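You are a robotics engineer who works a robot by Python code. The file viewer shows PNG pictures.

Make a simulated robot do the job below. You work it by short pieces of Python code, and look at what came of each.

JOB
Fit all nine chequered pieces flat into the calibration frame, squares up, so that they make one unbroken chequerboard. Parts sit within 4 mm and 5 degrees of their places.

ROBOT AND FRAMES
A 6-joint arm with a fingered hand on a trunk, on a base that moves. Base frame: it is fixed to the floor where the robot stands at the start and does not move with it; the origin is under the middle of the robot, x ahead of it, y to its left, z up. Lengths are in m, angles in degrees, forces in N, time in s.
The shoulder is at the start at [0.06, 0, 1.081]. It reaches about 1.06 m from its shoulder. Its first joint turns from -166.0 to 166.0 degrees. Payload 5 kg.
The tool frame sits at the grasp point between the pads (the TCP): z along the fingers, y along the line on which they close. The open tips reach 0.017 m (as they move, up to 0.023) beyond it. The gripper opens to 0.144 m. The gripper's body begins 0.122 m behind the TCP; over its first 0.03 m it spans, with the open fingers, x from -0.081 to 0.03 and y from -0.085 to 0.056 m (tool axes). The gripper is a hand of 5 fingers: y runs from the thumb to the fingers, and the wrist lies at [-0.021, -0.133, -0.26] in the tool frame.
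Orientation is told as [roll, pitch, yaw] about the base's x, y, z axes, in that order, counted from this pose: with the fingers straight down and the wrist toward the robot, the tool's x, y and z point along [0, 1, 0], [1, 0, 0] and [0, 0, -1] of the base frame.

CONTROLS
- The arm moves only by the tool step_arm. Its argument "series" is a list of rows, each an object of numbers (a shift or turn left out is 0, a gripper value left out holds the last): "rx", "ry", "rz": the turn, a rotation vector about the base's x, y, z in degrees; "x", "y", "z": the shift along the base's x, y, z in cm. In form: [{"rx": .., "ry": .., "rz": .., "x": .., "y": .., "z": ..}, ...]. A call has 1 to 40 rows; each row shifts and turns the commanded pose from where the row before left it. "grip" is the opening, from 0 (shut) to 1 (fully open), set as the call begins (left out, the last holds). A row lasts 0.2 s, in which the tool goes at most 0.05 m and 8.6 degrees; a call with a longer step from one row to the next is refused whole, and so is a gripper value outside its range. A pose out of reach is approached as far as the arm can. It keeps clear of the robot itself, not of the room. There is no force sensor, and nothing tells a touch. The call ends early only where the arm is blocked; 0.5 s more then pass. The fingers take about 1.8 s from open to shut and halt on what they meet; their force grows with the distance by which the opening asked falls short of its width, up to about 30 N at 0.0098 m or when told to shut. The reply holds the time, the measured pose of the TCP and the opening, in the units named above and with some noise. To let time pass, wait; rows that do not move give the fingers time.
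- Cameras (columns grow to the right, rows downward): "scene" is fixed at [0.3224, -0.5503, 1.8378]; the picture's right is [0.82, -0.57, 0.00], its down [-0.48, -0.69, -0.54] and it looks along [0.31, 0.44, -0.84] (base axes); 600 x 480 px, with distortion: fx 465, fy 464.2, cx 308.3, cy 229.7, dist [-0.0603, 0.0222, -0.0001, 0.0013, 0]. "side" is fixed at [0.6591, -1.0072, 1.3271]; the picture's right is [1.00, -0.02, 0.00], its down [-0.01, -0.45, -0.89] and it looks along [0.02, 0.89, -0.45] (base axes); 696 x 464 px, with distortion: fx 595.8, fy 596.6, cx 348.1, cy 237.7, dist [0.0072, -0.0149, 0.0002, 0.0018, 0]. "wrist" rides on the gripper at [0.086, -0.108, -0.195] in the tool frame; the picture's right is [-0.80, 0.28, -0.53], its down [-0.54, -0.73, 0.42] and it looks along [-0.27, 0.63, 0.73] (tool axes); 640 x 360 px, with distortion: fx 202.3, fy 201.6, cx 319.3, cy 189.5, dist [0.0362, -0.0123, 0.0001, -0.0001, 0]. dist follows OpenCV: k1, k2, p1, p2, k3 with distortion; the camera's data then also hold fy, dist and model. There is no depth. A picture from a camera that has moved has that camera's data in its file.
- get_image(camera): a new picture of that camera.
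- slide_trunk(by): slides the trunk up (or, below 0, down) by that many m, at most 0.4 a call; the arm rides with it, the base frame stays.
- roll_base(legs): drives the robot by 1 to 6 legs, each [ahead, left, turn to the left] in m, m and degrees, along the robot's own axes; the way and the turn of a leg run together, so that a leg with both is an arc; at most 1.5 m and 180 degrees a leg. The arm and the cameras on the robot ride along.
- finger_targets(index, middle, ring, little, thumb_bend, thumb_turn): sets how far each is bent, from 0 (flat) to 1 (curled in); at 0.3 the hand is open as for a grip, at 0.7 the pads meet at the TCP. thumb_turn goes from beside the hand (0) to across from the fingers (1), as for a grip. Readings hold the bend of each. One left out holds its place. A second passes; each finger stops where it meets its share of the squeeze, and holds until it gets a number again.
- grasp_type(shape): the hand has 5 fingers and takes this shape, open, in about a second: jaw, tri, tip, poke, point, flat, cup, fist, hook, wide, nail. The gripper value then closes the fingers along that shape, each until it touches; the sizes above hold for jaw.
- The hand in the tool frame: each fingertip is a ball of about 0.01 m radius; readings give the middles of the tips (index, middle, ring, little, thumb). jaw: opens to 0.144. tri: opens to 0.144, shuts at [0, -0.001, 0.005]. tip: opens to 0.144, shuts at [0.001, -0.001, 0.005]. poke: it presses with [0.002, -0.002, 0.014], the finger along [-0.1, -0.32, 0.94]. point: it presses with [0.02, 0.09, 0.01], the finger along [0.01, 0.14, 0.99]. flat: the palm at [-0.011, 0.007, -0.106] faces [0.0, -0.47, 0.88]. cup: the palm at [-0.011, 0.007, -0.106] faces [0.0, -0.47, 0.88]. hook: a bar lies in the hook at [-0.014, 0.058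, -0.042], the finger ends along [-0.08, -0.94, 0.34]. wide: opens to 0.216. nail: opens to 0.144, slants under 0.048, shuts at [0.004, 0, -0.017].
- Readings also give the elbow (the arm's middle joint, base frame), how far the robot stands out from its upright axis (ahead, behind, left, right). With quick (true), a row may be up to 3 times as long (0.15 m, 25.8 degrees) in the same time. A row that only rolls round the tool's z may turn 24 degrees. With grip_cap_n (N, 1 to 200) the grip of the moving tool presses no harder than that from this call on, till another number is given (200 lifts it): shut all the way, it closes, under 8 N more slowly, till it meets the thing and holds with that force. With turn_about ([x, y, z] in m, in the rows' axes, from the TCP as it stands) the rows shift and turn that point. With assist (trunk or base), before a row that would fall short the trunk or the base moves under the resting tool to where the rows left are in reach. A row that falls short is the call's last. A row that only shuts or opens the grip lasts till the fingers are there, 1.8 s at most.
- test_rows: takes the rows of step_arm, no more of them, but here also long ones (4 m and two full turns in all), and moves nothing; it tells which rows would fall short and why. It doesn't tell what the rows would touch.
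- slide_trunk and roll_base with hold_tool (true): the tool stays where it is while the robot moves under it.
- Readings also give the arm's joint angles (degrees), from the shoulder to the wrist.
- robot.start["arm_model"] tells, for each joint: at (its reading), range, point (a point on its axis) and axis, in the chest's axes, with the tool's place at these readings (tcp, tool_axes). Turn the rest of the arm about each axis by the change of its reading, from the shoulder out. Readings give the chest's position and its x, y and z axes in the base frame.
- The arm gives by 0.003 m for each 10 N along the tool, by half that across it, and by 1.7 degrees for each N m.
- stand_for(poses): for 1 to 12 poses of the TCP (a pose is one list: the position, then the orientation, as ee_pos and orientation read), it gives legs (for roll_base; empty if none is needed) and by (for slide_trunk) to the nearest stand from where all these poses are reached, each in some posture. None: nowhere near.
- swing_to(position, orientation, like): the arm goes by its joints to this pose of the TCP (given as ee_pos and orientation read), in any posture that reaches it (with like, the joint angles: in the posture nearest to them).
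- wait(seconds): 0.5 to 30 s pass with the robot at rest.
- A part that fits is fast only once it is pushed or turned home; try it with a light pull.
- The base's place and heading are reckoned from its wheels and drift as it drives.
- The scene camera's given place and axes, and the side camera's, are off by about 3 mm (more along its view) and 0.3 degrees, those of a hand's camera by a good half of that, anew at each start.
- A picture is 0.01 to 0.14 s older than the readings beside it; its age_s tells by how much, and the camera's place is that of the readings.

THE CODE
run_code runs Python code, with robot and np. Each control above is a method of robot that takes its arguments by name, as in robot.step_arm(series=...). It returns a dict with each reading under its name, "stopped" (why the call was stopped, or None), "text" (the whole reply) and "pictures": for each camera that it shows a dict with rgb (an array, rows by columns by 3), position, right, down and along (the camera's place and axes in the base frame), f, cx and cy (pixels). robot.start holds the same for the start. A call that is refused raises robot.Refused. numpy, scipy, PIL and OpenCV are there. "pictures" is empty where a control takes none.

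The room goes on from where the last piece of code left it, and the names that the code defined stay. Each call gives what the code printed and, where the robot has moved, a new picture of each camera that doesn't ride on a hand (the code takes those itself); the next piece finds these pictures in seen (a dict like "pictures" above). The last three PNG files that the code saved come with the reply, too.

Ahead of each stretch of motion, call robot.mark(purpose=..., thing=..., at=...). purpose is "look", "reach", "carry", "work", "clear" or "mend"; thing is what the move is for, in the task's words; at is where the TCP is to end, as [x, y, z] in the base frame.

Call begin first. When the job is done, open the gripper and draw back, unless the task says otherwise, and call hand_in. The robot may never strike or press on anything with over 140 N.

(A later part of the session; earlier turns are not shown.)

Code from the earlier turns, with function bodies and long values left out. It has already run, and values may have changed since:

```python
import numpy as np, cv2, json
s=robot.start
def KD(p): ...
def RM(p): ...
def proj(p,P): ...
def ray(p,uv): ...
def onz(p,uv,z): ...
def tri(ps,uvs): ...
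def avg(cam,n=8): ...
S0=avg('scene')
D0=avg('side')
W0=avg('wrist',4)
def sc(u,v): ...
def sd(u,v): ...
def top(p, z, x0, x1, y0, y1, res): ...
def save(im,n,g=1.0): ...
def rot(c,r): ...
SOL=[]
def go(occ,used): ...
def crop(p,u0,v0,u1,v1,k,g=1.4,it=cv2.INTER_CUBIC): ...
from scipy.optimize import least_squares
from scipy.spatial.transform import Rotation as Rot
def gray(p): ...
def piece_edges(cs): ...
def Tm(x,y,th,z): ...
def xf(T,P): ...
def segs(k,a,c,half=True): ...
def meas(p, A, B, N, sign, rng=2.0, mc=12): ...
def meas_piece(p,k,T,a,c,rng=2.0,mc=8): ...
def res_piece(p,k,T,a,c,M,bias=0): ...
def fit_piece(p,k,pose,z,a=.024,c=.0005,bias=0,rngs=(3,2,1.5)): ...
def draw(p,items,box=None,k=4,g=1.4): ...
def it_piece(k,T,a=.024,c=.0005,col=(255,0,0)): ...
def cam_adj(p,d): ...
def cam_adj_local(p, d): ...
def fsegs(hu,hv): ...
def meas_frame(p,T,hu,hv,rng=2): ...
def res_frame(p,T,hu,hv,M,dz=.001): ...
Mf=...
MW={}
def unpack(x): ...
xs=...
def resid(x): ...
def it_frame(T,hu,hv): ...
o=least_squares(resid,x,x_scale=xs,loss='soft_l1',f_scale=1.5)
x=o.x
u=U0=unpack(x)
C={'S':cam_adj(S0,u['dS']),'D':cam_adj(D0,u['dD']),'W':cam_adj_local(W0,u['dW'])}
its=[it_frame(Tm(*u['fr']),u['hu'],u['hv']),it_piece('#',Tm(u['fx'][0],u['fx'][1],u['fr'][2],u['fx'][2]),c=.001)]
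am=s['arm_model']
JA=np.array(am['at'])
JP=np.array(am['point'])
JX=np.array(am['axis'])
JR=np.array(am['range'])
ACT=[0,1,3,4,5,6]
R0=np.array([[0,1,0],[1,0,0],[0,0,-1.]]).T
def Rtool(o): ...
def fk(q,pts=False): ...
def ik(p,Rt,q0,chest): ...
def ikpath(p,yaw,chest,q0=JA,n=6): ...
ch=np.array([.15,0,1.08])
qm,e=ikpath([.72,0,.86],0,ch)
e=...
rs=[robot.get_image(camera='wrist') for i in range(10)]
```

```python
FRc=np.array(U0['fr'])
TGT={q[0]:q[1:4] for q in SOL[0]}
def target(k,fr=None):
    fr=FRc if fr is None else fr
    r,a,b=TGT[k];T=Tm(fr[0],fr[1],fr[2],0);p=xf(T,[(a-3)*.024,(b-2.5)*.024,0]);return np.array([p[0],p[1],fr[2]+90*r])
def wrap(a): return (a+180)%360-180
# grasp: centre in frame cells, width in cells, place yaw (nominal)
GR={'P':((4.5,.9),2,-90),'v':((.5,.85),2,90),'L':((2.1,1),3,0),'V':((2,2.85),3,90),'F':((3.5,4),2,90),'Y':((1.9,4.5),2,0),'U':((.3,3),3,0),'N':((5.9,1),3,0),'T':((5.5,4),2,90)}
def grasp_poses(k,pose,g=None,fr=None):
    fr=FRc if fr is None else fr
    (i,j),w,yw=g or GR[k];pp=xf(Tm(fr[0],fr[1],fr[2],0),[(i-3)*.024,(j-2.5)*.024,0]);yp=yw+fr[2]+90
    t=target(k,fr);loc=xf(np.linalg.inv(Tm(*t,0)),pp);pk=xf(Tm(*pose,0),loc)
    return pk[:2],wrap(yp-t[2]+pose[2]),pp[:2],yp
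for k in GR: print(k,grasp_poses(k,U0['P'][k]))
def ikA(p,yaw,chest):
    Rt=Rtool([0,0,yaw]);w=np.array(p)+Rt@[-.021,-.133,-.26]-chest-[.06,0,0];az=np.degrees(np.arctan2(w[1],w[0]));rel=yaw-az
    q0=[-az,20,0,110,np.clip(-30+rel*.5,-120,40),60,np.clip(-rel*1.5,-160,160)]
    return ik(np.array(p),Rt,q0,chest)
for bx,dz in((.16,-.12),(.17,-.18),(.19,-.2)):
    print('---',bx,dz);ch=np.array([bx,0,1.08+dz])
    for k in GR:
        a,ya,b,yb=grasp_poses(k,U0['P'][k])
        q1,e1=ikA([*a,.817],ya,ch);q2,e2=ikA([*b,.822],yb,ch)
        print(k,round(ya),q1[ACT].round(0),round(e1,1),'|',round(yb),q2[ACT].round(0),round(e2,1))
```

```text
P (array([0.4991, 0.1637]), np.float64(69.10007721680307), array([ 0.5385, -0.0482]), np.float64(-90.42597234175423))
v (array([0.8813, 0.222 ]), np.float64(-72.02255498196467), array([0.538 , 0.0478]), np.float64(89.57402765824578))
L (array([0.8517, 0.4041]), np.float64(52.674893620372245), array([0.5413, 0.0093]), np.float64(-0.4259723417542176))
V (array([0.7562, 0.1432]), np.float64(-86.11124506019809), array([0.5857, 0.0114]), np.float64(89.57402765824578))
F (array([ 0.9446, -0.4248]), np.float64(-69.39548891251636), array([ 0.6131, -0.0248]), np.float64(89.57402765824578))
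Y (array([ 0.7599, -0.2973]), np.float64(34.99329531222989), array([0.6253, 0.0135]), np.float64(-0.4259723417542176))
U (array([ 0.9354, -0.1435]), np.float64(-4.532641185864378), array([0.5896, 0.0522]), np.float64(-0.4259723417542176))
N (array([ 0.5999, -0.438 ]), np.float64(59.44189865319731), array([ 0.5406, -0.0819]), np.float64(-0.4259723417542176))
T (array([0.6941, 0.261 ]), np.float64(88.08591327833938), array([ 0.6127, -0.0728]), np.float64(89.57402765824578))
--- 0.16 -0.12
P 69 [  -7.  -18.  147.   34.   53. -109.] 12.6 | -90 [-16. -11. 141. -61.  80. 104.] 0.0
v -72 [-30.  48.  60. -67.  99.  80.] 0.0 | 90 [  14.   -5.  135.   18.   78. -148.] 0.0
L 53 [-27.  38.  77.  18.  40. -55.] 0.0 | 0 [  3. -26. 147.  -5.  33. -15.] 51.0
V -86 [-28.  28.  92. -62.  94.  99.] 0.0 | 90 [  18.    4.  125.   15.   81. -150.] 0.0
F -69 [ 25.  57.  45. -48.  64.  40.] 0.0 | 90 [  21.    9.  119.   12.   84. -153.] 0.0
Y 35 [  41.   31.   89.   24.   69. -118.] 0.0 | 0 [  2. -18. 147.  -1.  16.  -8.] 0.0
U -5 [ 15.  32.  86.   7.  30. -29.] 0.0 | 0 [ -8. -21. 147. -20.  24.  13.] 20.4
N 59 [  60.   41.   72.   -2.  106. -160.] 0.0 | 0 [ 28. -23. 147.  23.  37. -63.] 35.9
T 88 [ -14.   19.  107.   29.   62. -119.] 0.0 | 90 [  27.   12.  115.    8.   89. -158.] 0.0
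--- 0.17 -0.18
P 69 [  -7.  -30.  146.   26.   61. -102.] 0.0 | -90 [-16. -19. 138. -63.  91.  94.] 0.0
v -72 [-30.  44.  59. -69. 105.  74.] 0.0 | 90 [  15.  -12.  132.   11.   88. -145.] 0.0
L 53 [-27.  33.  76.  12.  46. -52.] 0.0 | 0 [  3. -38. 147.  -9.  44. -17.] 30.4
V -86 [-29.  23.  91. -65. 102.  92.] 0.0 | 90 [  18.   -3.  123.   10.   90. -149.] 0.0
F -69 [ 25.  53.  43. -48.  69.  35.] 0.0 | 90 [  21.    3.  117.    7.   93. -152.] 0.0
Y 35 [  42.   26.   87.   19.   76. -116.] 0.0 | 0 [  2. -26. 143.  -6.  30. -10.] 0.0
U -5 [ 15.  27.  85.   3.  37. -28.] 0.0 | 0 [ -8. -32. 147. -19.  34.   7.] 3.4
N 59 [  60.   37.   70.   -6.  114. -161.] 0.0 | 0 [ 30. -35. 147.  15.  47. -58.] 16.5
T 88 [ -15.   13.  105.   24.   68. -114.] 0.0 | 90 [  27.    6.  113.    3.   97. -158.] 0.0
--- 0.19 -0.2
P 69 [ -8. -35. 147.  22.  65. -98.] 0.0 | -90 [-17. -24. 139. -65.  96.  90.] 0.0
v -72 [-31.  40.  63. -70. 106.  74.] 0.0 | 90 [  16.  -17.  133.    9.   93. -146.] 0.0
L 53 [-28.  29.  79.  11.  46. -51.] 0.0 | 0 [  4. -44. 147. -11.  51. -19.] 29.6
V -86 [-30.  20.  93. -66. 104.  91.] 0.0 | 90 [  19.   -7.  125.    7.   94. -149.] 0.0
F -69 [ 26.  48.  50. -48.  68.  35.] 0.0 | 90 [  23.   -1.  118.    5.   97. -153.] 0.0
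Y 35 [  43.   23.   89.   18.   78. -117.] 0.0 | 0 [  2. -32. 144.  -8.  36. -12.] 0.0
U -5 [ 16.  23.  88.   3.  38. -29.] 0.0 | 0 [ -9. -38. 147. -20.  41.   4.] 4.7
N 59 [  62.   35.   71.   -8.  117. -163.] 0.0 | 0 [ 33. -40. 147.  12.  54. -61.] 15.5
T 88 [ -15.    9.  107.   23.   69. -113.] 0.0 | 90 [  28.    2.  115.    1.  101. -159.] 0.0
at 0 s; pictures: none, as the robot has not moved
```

```python
poses=[]
for k in GR:
    a,ya,b,yb=grasp_poses(k,U0['P'][k])
    if k in 'PvLFN': poses.append([*a,.817,0,0,ya])
    if k in 'PLNU': poses.append([*b,.822,0,0,yb])
poses=[[round(float(t),4) for t in p] for p in poses]
print(robot.stand_for(poses=poses))
p2=[p for p in poses if p[0]<.94]
print(robot.stand_for(poses=p2))
for p in poses: print(p,robot.stand_for(poses=[p])['text'])
for bx,dz in((.125,-.2),(.135,-.22)):
    print('---',bx,dz);ch=np.array([bx,0,1.08+dz])
    for k in GR:
        a,ya,b,yb=grasp_poses(k,U0['P'][k])
        q1,e1=ikA([*a,.817],ya,ch);q2,e2=ikA([*b,.822],yb,ch)
        print(k,round(ya),q1[ACT].round(0),round(e1,1),'|',round(yb),q2[ACT].round(0),round(e2,1))
```

```text
{'stopped': None, 'text': 'legs: None\nby: None', 'legs': None, 'by': None, 'pictures': {}}
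{'stopped': None, 'text': 'legs: None\nby: None', 'legs': None, 'by': None, 'pictures': {}}
[0.4991, 0.1637, 0.817, 0.0, 0.0, 69.1001] legs: []
by: 0.0
[0.5385, -0.0482, 0.822, 0.0, 0.0, -90.426] legs: []
by: 0.0
[0.8813, 0.222, 0.817, 0.0, 0.0, -72.0226] legs: [[0.225, 0.075, 0.0]]
by: 0.0
[0.8517, 0.4041, 0.817, 0.0, 0.0, 52.6749] legs: [[0.15, 0.075, 0.0]]
by: 0.0
[0.5413, 0.0093, 0.822, 0.0, 0.0, -0.426] legs: []
by: 0.0
[0.9446, -0.4248, 0.817, 0.0, 0.0, -69.3955] legs: [[0.225, -0.15, 0.0]]
by: 0.0
[0.5896, 0.0522, 0.822, 0.0, 0.0, -0.426] legs: []
by: 0.0
[0.5999, -0.438, 0.817, 0.0, 0.0, 59.4419] legs: [[0.15, -0.075, 0.0]]
by: 0.0
[0.5406, -0.0819, 0.822, 0.0, 0.0, -0.426] legs: []
by: 0.0
--- 0.125 -0.2
P 69 [  -6.  -22.  138.   25.   62. -102.] 0.0 | -90 [-14. -13. 130. -64.  92.  90.] 0.0
v -72 [-28.  54.  38. -75. 116.  61.] 0.0 | 90 [  13.   -6.  124.   11.   90. -143.] 0.0
L 53 [-25.  40.  62.   8.  54. -53.] 0.0 | 0 [  3. -36. 146.  -7.  38. -14.] 0.0
V -86 [-27.  29.  80. -68. 107.  85.] 0.0 | 90 [  16.    3.  114.    9.   93. -146.] 0.0
F -69 [ 24.  69.  12. -51.  85.  23.] 11.0 | 90 [  20.    8.  107.    6.   96. -149.] 0.0
Y 35 [  39.   31.   77.   17.   79. -111.] 0.0 | 0 [  1. -19. 135.  -7.  31. -10.] 0.0
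U -5 [ 14.  34.  72.  -2.  44. -27.] 0.0 | 0 [ -7. -25. 140. -17.  34.   5.] 0.0
N 59 [  57.   41.   60.   -7.  118. -158.] 0.0 | 0 [ 25. -31. 144.  15.  41. -52.] 0.0
T 88 [ -14.   18.   95.   20.   74. -113.] 0.0 | 90 [  25.   11.  104.    2.  101. -155.] 0.0
--- 0.135 -0.22
P 69 [  -6.  -25.  138.   22.   66. -100.] 0.0 | -90 [-15. -16. 129. -65.  96.  87.] 0.0
v -72 [-29.  52.  40. -76. 117.  60.] 0.0 | 90 [  13.   -9.  123.    9.   93. -143.] 0.0
L 53 [-26.  38.  63.   7.  55. -52.] 0.0 | 0 [  3. -39. 145.  -8.  43. -15.] 0.0
V -86 [-27.  27.  80. -69. 109.  83.] 0.0 | 90 [  17.   -0.  114.    7.   96. -146.] 0.0
F -69 [ 24.  68.  12. -52.  87.  21.] 8.5 | 90 [  20.    6.  108.    5.   99. -150.] 0.0
Y 35 [  40.   29.   77.   16.   81. -111.] 0.0 | 0 [  1. -22. 135.  -8.  35. -11.] 0.0
U -5 [ 14.  32.  73.  -3.  46. -27.] 0.0 | 0 [ -7. -29. 139. -18.  38.   3.] 0.0
N 59 [  58.   40.   60.   -9.  121. -159.] 0.0 | 0 [ 26. -34. 143.  12.  46. -52.] 0.0
T 88 [ -14.   16.   95.   19.   75. -112.] 0.0 | 90 [  25.    9.  104.    1.  104. -155.] 0.0
at 0 s; pictures: scene, side
```

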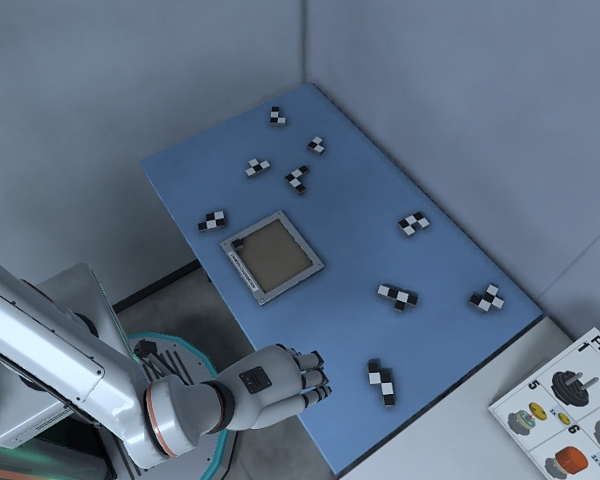

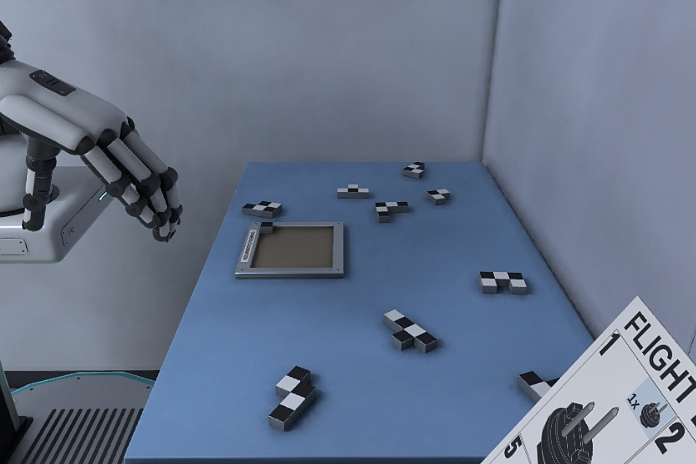

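```python
def rows_between(P):
    rows=[]
    for a,b in zip(P[:-1],P[1:]):
        d=np.array(b)-a;rows.append({'x':d[0]*100,'y':d[1]*100,'z':d[2]*100,'rz':d[3]})
    return rows
bx,dz=.125,-.2
cur=np.array([.3717,-.3468,1.021,0])
mid=np.array([.68-bx,-.05,.88-dz,0])
for k in GR:
    a,ya,b,yb=grasp_poses(k,U0['P'][k])
    P=[cur,mid,np.array([a[0]-bx,a[1],.817-dz,ya]),np.array([(a[0]+b[0])/2-bx,(a[1]+b[1])/2,.87-dz,(ya+yb)/2]),np.array([b[0]-bx,b[1],.822-dz,yb])]
    try: print(k,robot.test_rows(series=rows_between(P))['text'])
    except Exception as e: print(k,'ERR',e)
```

```text
P would fall short: row 3, 4 (row 3: the arm would meet the robot's body; short by 0.072 m and 48.0 degrees; another posture of the arm reaches the last pose; with assist the robot looks for a place from which the rows are in reach)
fingertips at the last pose, as now bent (base frame): [[0.421, -0.129, 1.018], [0.396, -0.13, 1.017], [0.373, -0.13, 1.023], [0.351, -0.127, 1.049], [0.413, 0.035, 1.02]]
v every row is in reach
fingertips at the last pose, as now bent (base frame): [[0.404, 0.129, 1.018], [0.429, 0.13, 1.017], [0.452, 0.131, 1.023], [0.474, 0.128, 1.049], [0.411, -0.035, 1.02]]
L would fall short: row 4 (row 4: the arm would meet the robot's body; short by 0.007 m and 1.0 degrees; the last pose is in reach with the trunk moved by -0.4 m; with assist the robot looks for a place from which the rows are in reach)
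fingertips at the last pose, as now bent (base frame): [[0.497, 0.018, 1.018], [0.497, -0.007, 1.017], [0.498, -0.03, 1.023], [0.495, -0.052, 1.049], [0.333, 0.011, 1.02]]
V every row is in reach
fingertips at the last pose, as now bent (base frame): [[0.452, 0.093, 1.018], [0.477, 0.094, 1.017], [0.5, 0.095, 1.023], [0.522, 0.091, 1.049], [0.459, -0.071, 1.02]]
F would fall short: row 2 (row 2: the arm is stretched; short by 0.016 m and 2.0 degrees; another posture of the arm reaches the last pose; with assist the robot looks for a place from which the rows are in reach)
fingertips at the last pose, as now bent (base frame): [[0.479, 0.057, 1.018], [0.504, 0.058, 1.017], [0.527, 0.058, 1.023], [0.549, 0.055, 1.049], [0.487, -0.107, 1.02]]
Y every row is in reach
fingertips at the last pose, as now bent (base frame): [[0.581, 0.022, 1.018], [0.581, -0.003, 1.017], [0.582, -0.026, 1.023], [0.579, -0.048, 1.049], [0.417, 0.015, 1.02]]
U every row is in reach
fingertips at the last pose, as now bent (base frame): [[0.545, 0.061, 1.018], [0.546, 0.036, 1.017], [0.547, 0.013, 1.023], [0.543, -0.009, 1.049], [0.381, 0.053, 1.02]]
N would fall short: row 4 (row 4: the arm would meet the robot's body; short by 0.05 m and 7.0 degrees; another posture of the arm reaches the last pose; with assist the robot looks for a place from which the rows are in reach)
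fingertips at the last pose, as now bent (base frame): [[0.496, -0.073, 1.018], [0.497, -0.098, 1.017], [0.498, -0.121, 1.023], [0.494, -0.143, 1.049], [0.332, -0.081, 1.02]]
T every row is in reach
fingertips at the last pose, as now bent (base frame): [[0.479, 0.009, 1.018], [0.504, 0.01, 1.017], [0.527, 0.01, 1.023], [0.549, 0.007, 1.049], [0.486, -0.155, 1.02]]
at 0 s; pictures: scene, side
```

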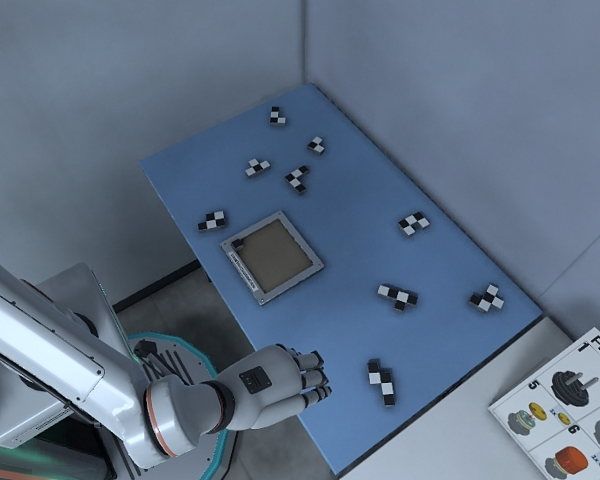

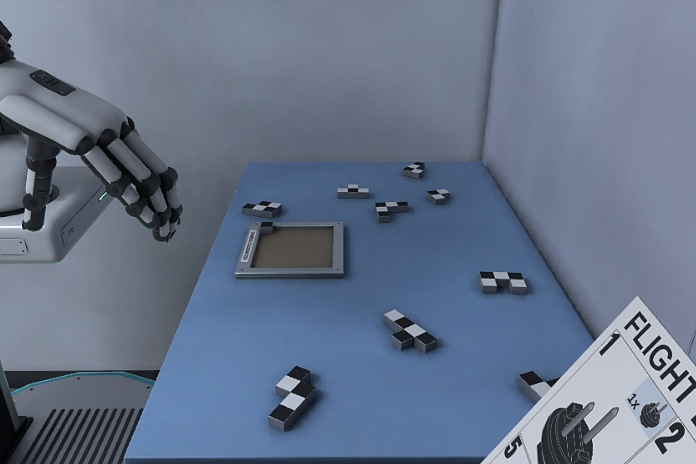

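```python
robot.mark(purpose='reach',thing='chequered piece (P shape)',at=[.499,.164,.817])
r=robot.grasp_type(shape='tip');print(r['text'])
W1=avg('wrist',4);D1=avg('side',4)
save(crop(W1,200,100,440,360,4,1.6),'a.png');save(crop(D1,0,60,220,260,5,1.6),'b.png')
print(W1['position'],W1['along'])
```

```text
time: 0.9
ee_pos: [0.3716, -0.3468, 1.0213]
orientation: [0.0, -0.1, -0.1]
width: 0.1398
shape: tip
bend: [0.32, 0.9, 0.94, 0.93, 0.31, 0.97]
fingertips: [[0.0013, 0.0769, 0.0058], [-0.0132, -0.0049, -0.0604], [-0.0366, -0.0093, -0.0759], [-0.0516, -0.0127, -0.0809], [0.0, -0.083, 0.0036]]
joint angles: [64.2, -2.2, 0.0, 119.6, 25.9, 62.1, -104.4]
elbow: [0.0712, -0.0253, 1.4366]
trunk travel left (down, up): [-0.49, 0.1]
robot x, y, heading: [-0.0012, 0.0023, -0.0]
stands out: [0.46, 0.319, 0.319, 0.435]
chest position: [-0.0002, -0.0008, 1.0804]
chest axes: [[1.0, 0.0, -0.0001], [0.0, 1.0, 0.0004], [0.0001, -0.0004, 1.0]]
[ 0.2612 -0.2608  1.2164] [ 0.6253 -0.2696 -0.7324]
at 1 s; pictures: scene, side, a.png, b.png
```

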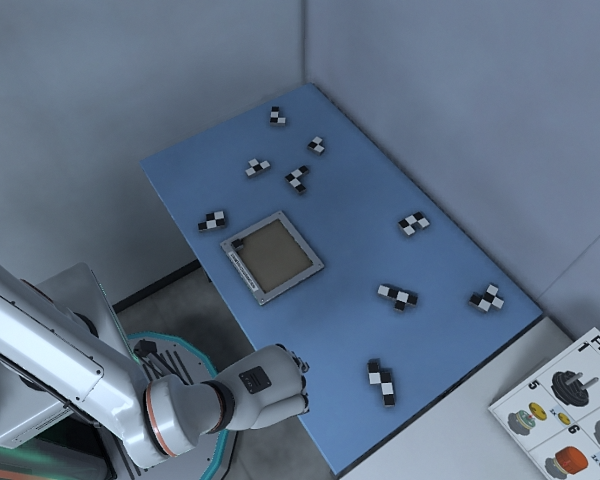

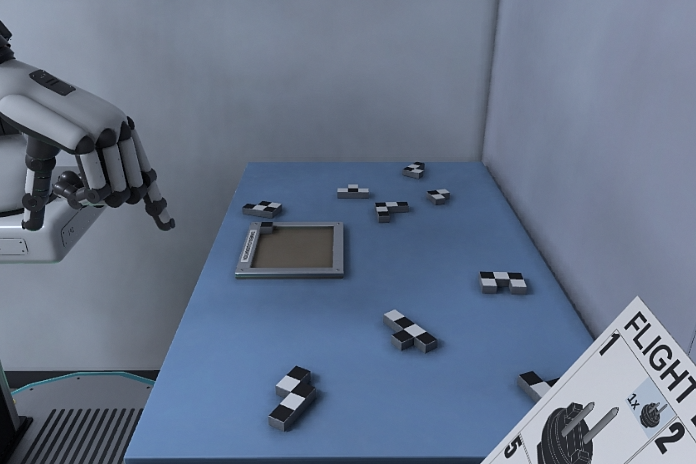

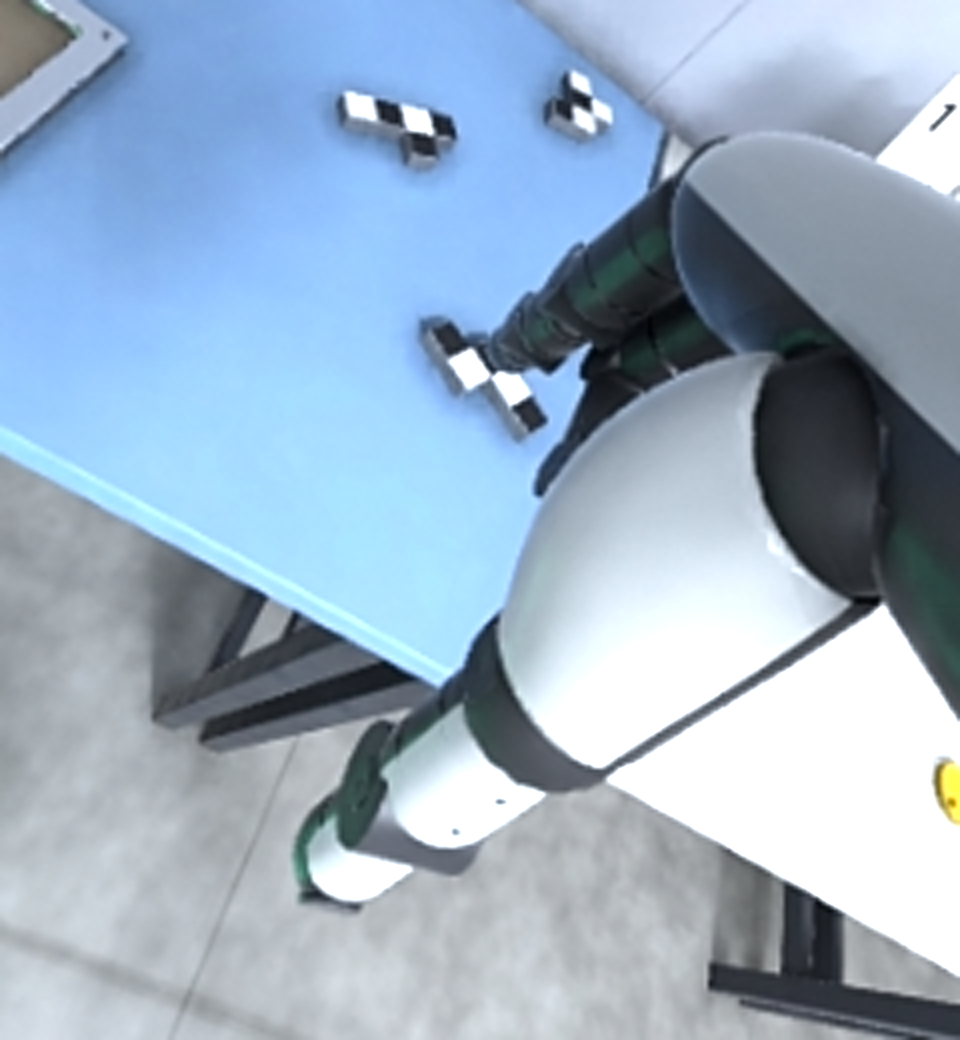

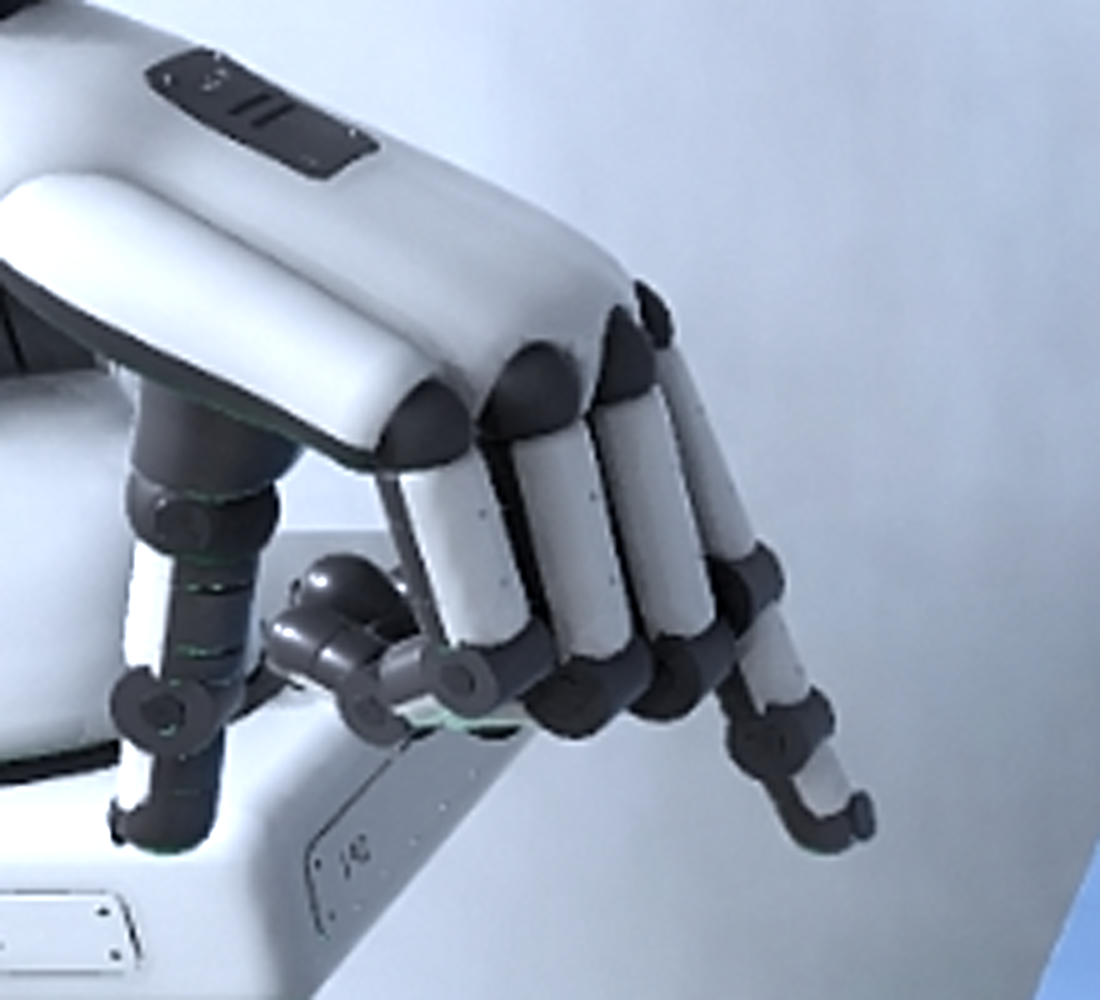

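```python
def Rg(yaw,lean=0):
    # lean>0 moves the wrist towards tool -x, turning about the pinch axis
    return Rtool([0,0,yaw])@Rot.from_euler('y',lean,degrees=True).as_matrix()
print(Rg(0,15)@[-.021,-.133,-.26],Rg(0,0)@[-.021,-.133,-.26])
def ikB(p,yaw,lean,chest):
    q,e=ikA(p,yaw,chest)
    return ik(np.array(p),Rg(yaw,lean),q,chest) if lean else (q,e)
LEAN={'v':15,'F':15}
for bx,dz in((.06,-.1),(.075,-.12),(.10,-.14)):
    print('---',bx,dz);ch=np.array([bx,0,1.08+dz])
    for k in GR:
        a,ya,b,yb=grasp_poses(k,U0['P'][k])
        q1,e1=ikB([*a,.817],ya,LEAN.get(k,0),ch);q2,e2=ikB([*b,.822],yb,LEAN.get(k,0),ch)
        print(k,round(ya),q1[ACT].round(0),round(e1,1),'|',round(yb),q2[ACT].round(0),round(e2,1))
    for xx in(.56,.6,.64,.68): print(xx,ikA([xx,0,.87],0,ch)[0][ACT].round(0))
```

```text
[-0.133  -0.0876  0.2457] [-0.133 -0.021  0.26 ]
--- 0.06 -0.1
P 69 [  -5.   -1.  135.   41.   49. -117.] 0.0 | -90 [-12.   6. 126. -62.  75. 105.] 0.0
v -72 [-27.  82.   2. -76. 113.  64.] 33.0 | 90 [  10.   22.  107.    9.   90. -138.] 0.0
L 53 [-23.  57.  47.  11.  53. -56.] 0.0 | 0 [  2. -12. 146.   4.  12. -11.] 0.0
V -86 [-24.  44.  70. -65.  99.  90.] 0.0 | 90 [  14.   19.  109.   16.   80. -147.] 0.0
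F -69 [ 25.  78.  12. -37.  64.  38.] 5.2 | 90 [  15.   34.   87.    1.  101. -142.] 0.0
Y 35 [  36.   45.   68.   21.   71. -109.] 0.0 | 0 [  1.   1. 132.  -0.  12.  -6.] 0.0
U -5 [ 13.  51.  59.  -2.  40. -24.] 0.0 | 0 [ -5.  -4. 138. -23.  12.  21.] 0.0
N 59 [  53.   53.   54.   -1.  108. -152.] 0.0 | 0 [ 20. -10. 143.  42.  18. -65.] 0.0
T 88 [ -12.   34.   86.   25.   68. -118.] 0.0 | 90 [  22.   26.   98.    9.   89. -153.] 0.0
0.56 [  4. -15. 139.   2.  21. -16.]
0.6 [  4.  -8. 133.   2.  21. -15.]
0.64 [  3.  -2. 127.   1.  21. -14.]
0.68 [  3.   5. 120.   0.  22. -13.]
--- 0.075 -0.12
P 69 [  -5.   -6.  137.   38.   51. -114.] 0.0 | -90 [-12.   2. 128. -62.  78. 102.] 0.0
v -72 [-27.  80.   2. -78. 117.  61.] 40.4 | 90 [  10.   18.  109.    8.   92. -138.] 0.0
L 53 [-24.  53.  52.  11.  52. -56.] 0.0 | 0 [  2. -18. 147.   1.  16. -11.] 0.0
V -86 [-25.  40.  73. -65. 100.  89.] 0.0 | 90 [  15.   15.  110.   15.   82. -147.] 0.0
F -69 [ 26.  70.  23. -36.  60.  40.] 0.0 | 90 [  16.   31.   90.   -0.  103. -143.] 0.0
Y 35 [  37.   42.   71.   21.   72. -110.] 0.0 | 0 [  1.  -3. 133.  -2.  15.  -6.] 0.0
U -5 [ 13.  47.  63.  -1.  40. -25.] 0.0 | 0 [ -6.  -9. 139. -19.  16.  16.] 0.0
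N 59 [  54.   50.   57.   -2.  109. -153.] 0.0 | 0 [ 21. -14. 144.  33.  22. -59.] 0.0
T 88 [ -12.   31.   89.   24.   69. -117.] 0.0 | 90 [  23.   23.  100.    8.   91. -153.] 0.0
0.56 [  4. -19. 140.   0.  26. -16.]
0.6 [  4. -12. 134.   0.  25. -15.]
0.64 [  3.  -6. 128.  -0.  24. -14.]
0.68 [  3.   1. 121.  -1.  25. -13.]
--- 0.1 -0.14
P 69 [  -6.  -12.  140.   35.   53. -111.] 0.0 | -90 [-13.  -4. 130. -62.  81. 100.] 0.0
v -72 [-28.  45.  64. -66.  83.  97.] 0.0 | 90 [  11.   13.  113.    6.   94. -138.] 0.0
L 53 [-24.  47.  59.  12.  50. -55.] 0.0 | 0 [  3. -24. 147.  -2.  24. -12.] 7.6
V -86 [-26.  36.  78. -65. 101.  90.] 0.0 | 90 [  15.   10.  114.   13.   85. -147.] 0.0
F -69 [ 27.  59.  40. -35.  53.  43.] 0.0 | 90 [  16.   26.   95.   -1.  103. -143.] 0.0
Y 35 [  38.   37.   76.   20.   73. -111.] 0.0 | 0 [  1. -10. 136.  -3.  19.  -7.] 0.0
U -5 [ 14.  41.  69.  -0.  39. -26.] 0.0 | 0 [ -6. -16. 141. -18.  20.  12.] 0.0
N 59 [  55.   46.   61.   -3.  110. -155.] 0.0 | 0 [ 23. -21. 146.  27.  28. -57.] 0.0
T 88 [ -13.   26.   94.   24.   69. -117.] 0.0 | 90 [  24.   18.  104.    7.   92. -154.] 0.0
0.56 [  5. -26. 142.  -2.  31. -17.]
0.6 [  4. -18. 136.  -2.  29. -16.]
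0.64 [  4. -11. 130.  -2.  28. -15.]
0.68 [  3.  -5. 124.  -2.  28. -14.]
at 1 s; pictures: none, as the robot has not moved
```

```python
from scipy.interpolate import CubicSpline, PchipInterpolator
LOG=[]
def rec(r,show=True):
    global R_
    R_=r;LOG.append({k:v for k,v in r.items() if k not in('pictures',)})
    if show: print('t',r['time'],'pos',r['ee_pos'],'ori',r['orientation'],'w',r['width'],'tips',r['fingertips'][0],r['fingertips'][4],'q',r['joint angles'],'chest',r['chest position'],'stop',r['stopped'])
    return r
def cur_pose():
    R=Rtool(R_['orientation']);return np.array(R_['ee_pos']),R
def yl(R):
    # yaw, lean of a tool rotation (about)
    y=R[:,1];yaw=np.degrees(np.arctan2(y[1],y[0]));d=Rtool([0,0,yaw]).T@R
    return yaw,np.degrees(np.arctan2(d[0,2],d[2,2]))
def plan(way,vmax=.04,wmax=7.5,start=None,nmin=1):
    # way: list of [x,y,z,yaw,lean]; smooth path with eased ends; returns rows and the poses passed
    p0,Rc=start or cur_pose();y0,l0=yl(Rc)
    W=np.array([[*p0,y0,l0]]+[list(w) for w in way],float)
    d=np.diff(W,axis=0);L=np.maximum(np.maximum(np.linalg.norm(d[:,:3],axis=1)/vmax,np.hypot(d[:,3],d[:,4])/wmax),1e-3)
    f=PchipInterpolator(np.r_[0,np.cumsum(L)],W)
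    ss=np.linspace(0,L.sum(),600);Q=f(ss);dq=np.diff(Q,axis=0)
    c=np.r_[0,np.cumsum(np.maximum(np.linalg.norm(dq[:,:3],axis=1)/vmax,np.hypot(dq[:,3],dq[:,4])/wmax)+1e-9)]
    n=max(int(np.ceil(c[-1]+1.6)) if c[-1]>1 else int(np.ceil(c[-1])),nmin)
    v=np.minimum(1,np.minimum(np.arange(n)+1,n-np.arange(n))/2.6);v=v/v.sum()*c[-1]
    Q=f(np.interp(np.cumsum(v),c,ss));Q[-1]=W[-1]
    E=Rc@Rg(y0,l0).T;ev=Rot.from_matrix(E).as_rotvec();rows=[];pp,Rp=p0,Rc
    for i,q in enumerate(Q):
        Rn=Rot.from_rotvec(ev*(1-(i+1)/n)).as_matrix()@Rg(q[3],q[4])
        rv=np.degrees(Rot.from_matrix(Rn@Rp.T).as_rotvec());dp=(q[:3]-pp)*100
        rows.append({k:float(round(t,4)) for k,t in zip(('x','y','z','rx','ry','rz'),np.r_[dp,rv])});pp,Rp=q[:3],Rn
    return rows,Q
def check(rows):
    t=robot.test_rows(series=rows)['text'];return t.startswith('every row'),t.split('\n')[0]
def jpath(Q):
    q=np.array(R_['joint angles']);ch=np.array(R_['chest position']);out=[]
    for w in Q:
        q,e=ik(w[:3],Rg(w[3],w[4]),q,ch);out.append(np.r_[q[ACT],e])
    return np.array(out)
def move(way,grip=None,cap=None,**kw):
    rows,Q=plan(way,**kw);ok,t=check(rows)
    if not ok: raise RuntimeError(t)
    a={}
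    if grip is not None:a['grip']=grip
    if cap is not None:a['grip_cap_n']=cap
    return rec(robot.step_arm(series=rows,**a))
rec(r)
r=rec(robot.roll_base(legs=[[.075,0,0]]))
r=rec(robot.slide_trunk(by=-.14))
print(r['text'])
a,ya,b,yb=grasp_poses('P',U0['P']['P'])
rows,Q=plan([[.55,-.08,.90,25,0],[a[0]+.003,a[1]-.02,.875,ya-3,0],[*a,.85,ya,0]])
print(len(rows),check(rows));print(jpath(Q).round(0))
```

```text
t 0.9 pos [0.3716, -0.3468, 1.0213] ori [0.0, -0.1, -0.1] w 0.1398 tips [0.0013, 0.0769, 0.0058] [0.0, -0.083, 0.0036] q [64.2, -2.2, 0.0, 119.6, 25.9, 62.1, -104.4] chest [-0.0002, -0.0008, 1.0804] stop None
t 2.2 pos [0.4452, -0.3473, 1.0219] ori [0.1, 0.0, -0.1] w 0.1398 tips [0.0013, 0.0769, 0.0058] [0.0, -0.083, 0.0036] q [64.2, -2.1, 0.0, 119.5, 25.8, 62.2, -104.4] chest [0.0751, -0.001, 1.0812] stop None
t 4.5 pos [0.4465, -0.348, 0.8829] ori [0.0, -0.1, -0.1] w 0.1398 tips [0.0013, 0.0769, 0.0058] [0.0, -0.083, 0.0036] q [64.1, -2.1, 0.0, 119.3, 25.7, 62.3, -104.3] chest [0.0757, -0.0004, 0.9404] stop None
time: 4.5
ee_pos: [0.4465, -0.348, 0.8829]
orientation: [0.0, -0.1, -0.1]
width: 0.1398
shape: tip
bend: [0.32, 0.93, 0.95, 0.96, 0.32, 0.97]
fingertips: [[0.0013, 0.0769, 0.0058], [-0.0132, -0.0059, -0.0672], [-0.0349, -0.0109, -0.0786], [-0.0522, -0.0122, -0.088], [0.0, -0.083, 0.0036]]
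joint angles: [64.1, -2.1, 0.0, 119.3, 25.7, 62.3, -104.3]
elbow: [0.1478, -0.0211, 1.2977]
trunk travel left (down, up): [-0.35, 0.24]
robot x, y, heading: [0.074, -0.0035, 0.3]
stands out: [0.461, 0.319, 0.319, 0.436]
chest position: [0.0757, -0.0004, 0.9404]
chest axes: [[1.0, -0.0007, -0.0001], [0.0007, 1.0, 0.0005], [0.0001, -0.0005, 1.0]]
16 (True, 'every row is in reach')
[[  62.   -3.  120.   26.   62. -103.    0.]
 [  59.   -5.  121.   26.   60. -100.    0.]
 [  54.   -7.  123.   26.   59.  -97.    0.]
 [  49.   -9.  124.   25.   58.  -94.    0.]
 [  44.  -10.  125.   25.   57.  -92.    0.]
 [  39.  -11.  126.   25.   57.  -91.    0.]
 [  34.  -13.  127.   25.   56.  -90.    0.]
 [  29.  -14.  128.   25.   56.  -90.    0.]
 [  24.  -15.  129.   24.   57.  -90.    0.]
 [  20.  -16.  130.   24.   58.  -92.    0.]
 [  15.  -17.  131.   25.   60.  -96.    0.]
 [  10.  -17.  132.   25.   61.  -99.    0.]
 [   5.  -16.  132.   25.   62. -102.    0.]
 [  -0.  -15.  132.   26.   62. -104.    0.]
 [  -4.  -13.  133.   28.   60. -106.    0.]
 [  -5.  -11.  133.   30.   58. -107.    0.]]
at 5 s; pictures: scene, side
```

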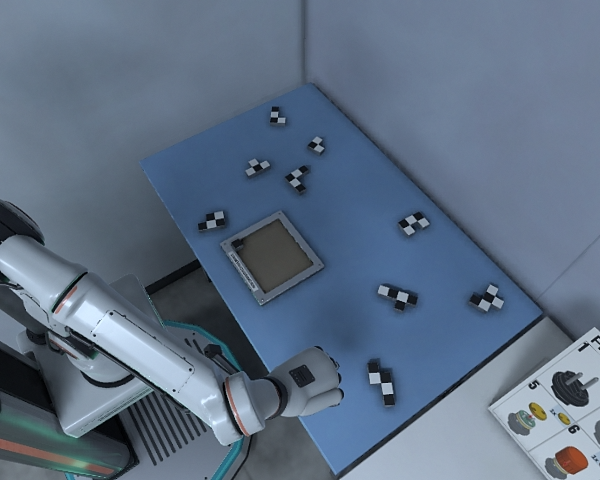

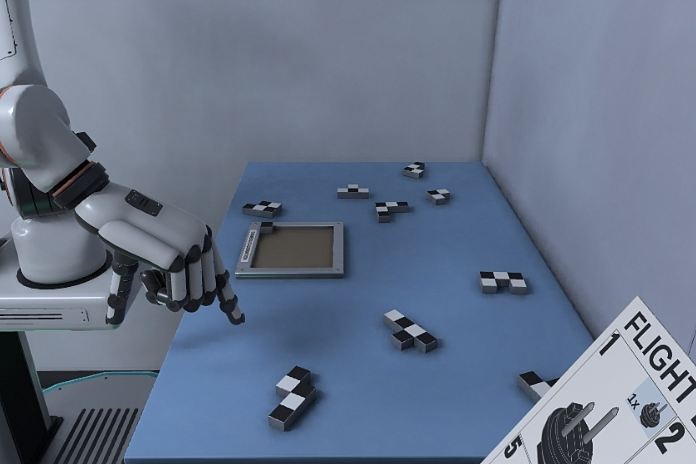

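```python
WV=[]
def wshot(n=4,tag=''):
    p=avg('wrist',n);p['read']=LOG[-1];p['tag']=tag;gray(p);WV.append(p);return p
W1['read']=LOG[0]
w=wshot(tag='stand')
robot.mark(purpose='reach',thing='chequered piece (P shape)',at=[float(a[0]),float(a[1]),.817])
r=move([[.55,-.08,.90,25,0],[a[0]+.003,a[1]-.02,.875,ya-3,0],[*a,.85,ya,0]],grip=.45)
w=wshot(tag='P hover')
def allitems(u): return [it_piece(k,Tm(*u['P'][k],u['zt']),c=.001) for k in u['P']]+[it_frame(Tm(*u['fr']),u['hu'],u['hv'])]
save(draw(WV[0],allitems(U0),None,2,1.3),'a.png');save(draw(w,allitems(U0),None,2,1.3),'b.png')
print(a,ya)
```

```text
t 8.6 pos [0.4984, 0.1661, 0.8493] ori [-0.1, 0.4, 69.0] w 0.0627 tips [-0.0005, 0.0422, 0.0061] [0.0, -0.0442, 0.0043] q [-5.8, -11.1, 0.0, 133.2, 29.6, 57.5, -106.4] chest [0.0743, 0.0004, 0.9409] stop None
Traceback (most recent call last):
  File "code17", line 11, in <module>
    save(draw(WV[0],allitems(U0),None,2,1.3),'a.png');save(draw(w,allitems(U0),None,2,1.3),'b.png')
                                                           ~~~~^^^^^^^^^^^^^^^^^^^^^^^^^^^
  File "code6", line 69, in draw
    cv2.line(im,f(a),f(b),col,1,cv2.LINE_AA,4)
    ~~~~~~~~^^^^^^^^^^^^^^^^^^^^^^^^^^^^^^^^^^
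cv2.error: OpenCV(4.12.0) :-1: error: (-5:Bad argument) in function 'line'
> Overload resolution failed:
>  - Can't parse 'pt1'. Sequence item with index 1 has a wrong type
>  - Can't parse 'pt1'. Sequence item with index 1 has a wrong type
at 9 s; pictures: scene, side, a.png
```

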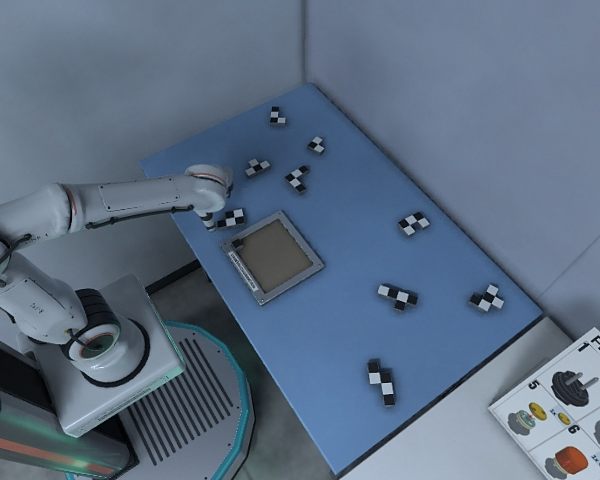

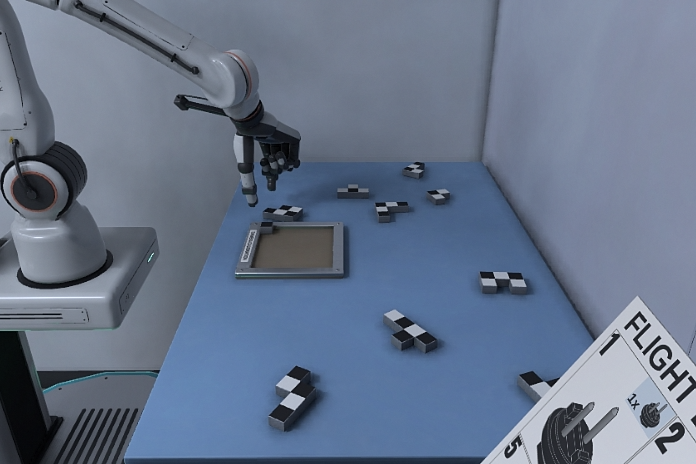

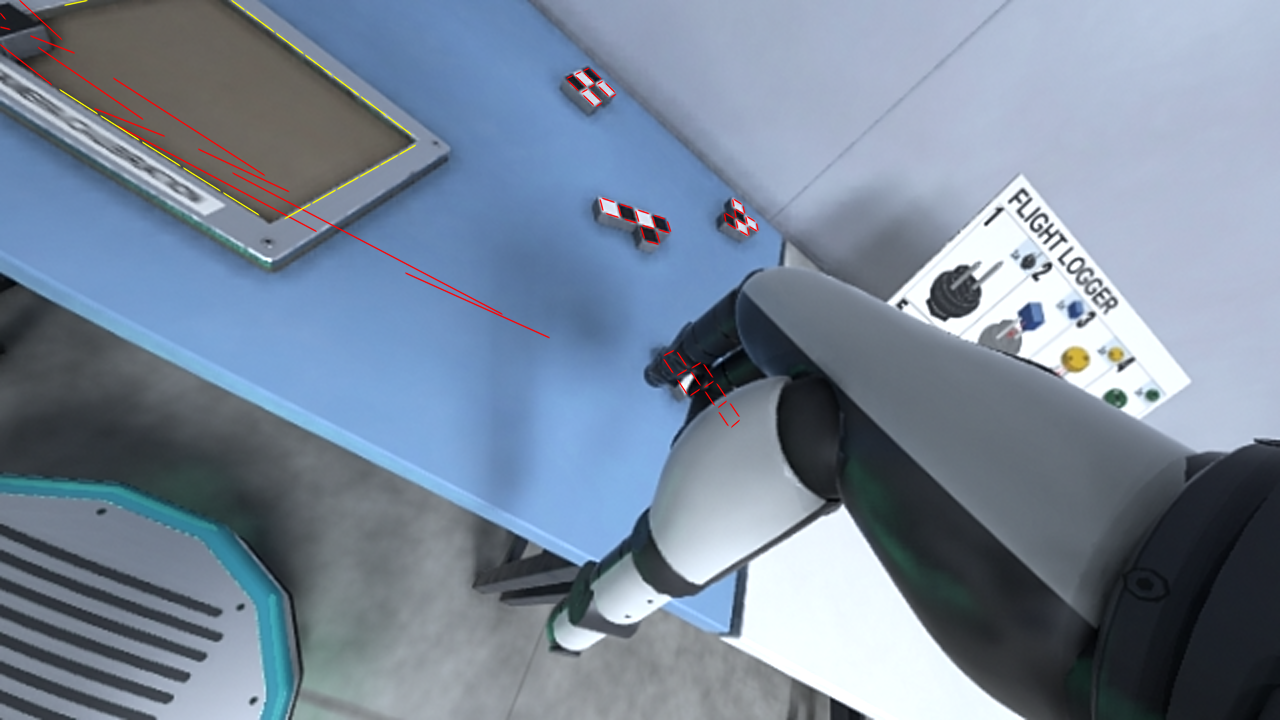

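```python
def valid(p,P):
    X=(np.asarray(P).reshape(-1,3)-p['position'])@RM(p).T
    return (X[:,2]>.02)&(np.hypot(X[:,0],X[:,1])<2.0*X[:,2])
def draw(p,items,box=None,k=4,g=1.4,pts=()):
    H,W=p['rgb'].shape[:2];u0,v0,u1,v1=box or (0,0,W,H)
    im=np.ascontiguousarray(np.clip(crop(p,u0,v0,u1,v1,k,g),0,255).astype(np.uint8))
    f=lambda q:tuple(int(round(t*16)) for t in((q-[u0,v0]+.5)*k-.5))
    for A,B,col in items:
        ok=valid(p,A)&valid(p,B)
        for a,b in zip(proj(p,A[ok]),proj(p,B[ok])): cv2.line(im,f(a),f(b),col,1,cv2.LINE_AA,4)
    for P,rad in pts:
        d=np.linalg.norm(P-p['position']);e=(P-p['position'])/d;e1=np.cross(e,[0,0,1.]);e1/=np.linalg.norm(e1);e2=np.cross(e,e1)
        t=np.linspace(0,2*np.pi,40);Q=proj(p,P+rad*(np.outer(np.cos(t),e1)+np.outer(np.sin(t),e2)))
        for i in range(0,39,2): cv2.line(im,f(Q[i]),f(Q[i+1]),(0,255,0),1,cv2.LINE_AA,4)
    return im
def tips(r=None):
    r=r or R_;R=Rtool(r['orientation']);return [np.array(r['ee_pos'])+R@r['fingertips'][i] for i in(0,4)]
print(tips())
S1=avg('scene',6);D1=avg('side',6)
tp=[(t,.01) for t in tips()]
save(draw(w,allitems(U0),None,2,1.3,tp),'a.png')
save(draw(cam_adj(D1,U0['dD']),allitems(U0),(215,150,345,250),10,1.4,tp),'b.png')
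save(draw(cam_adj(S1,U0['dS']),allitems(U0),(170,150,310,270),8,1.5,tp),'c.png')
```

```text
[array([0.514 , 0.2053, 0.8429]), array([0.4826, 0.1248, 0.8453])]
at 9 s; pictures: a.png, b.png, c.png
```

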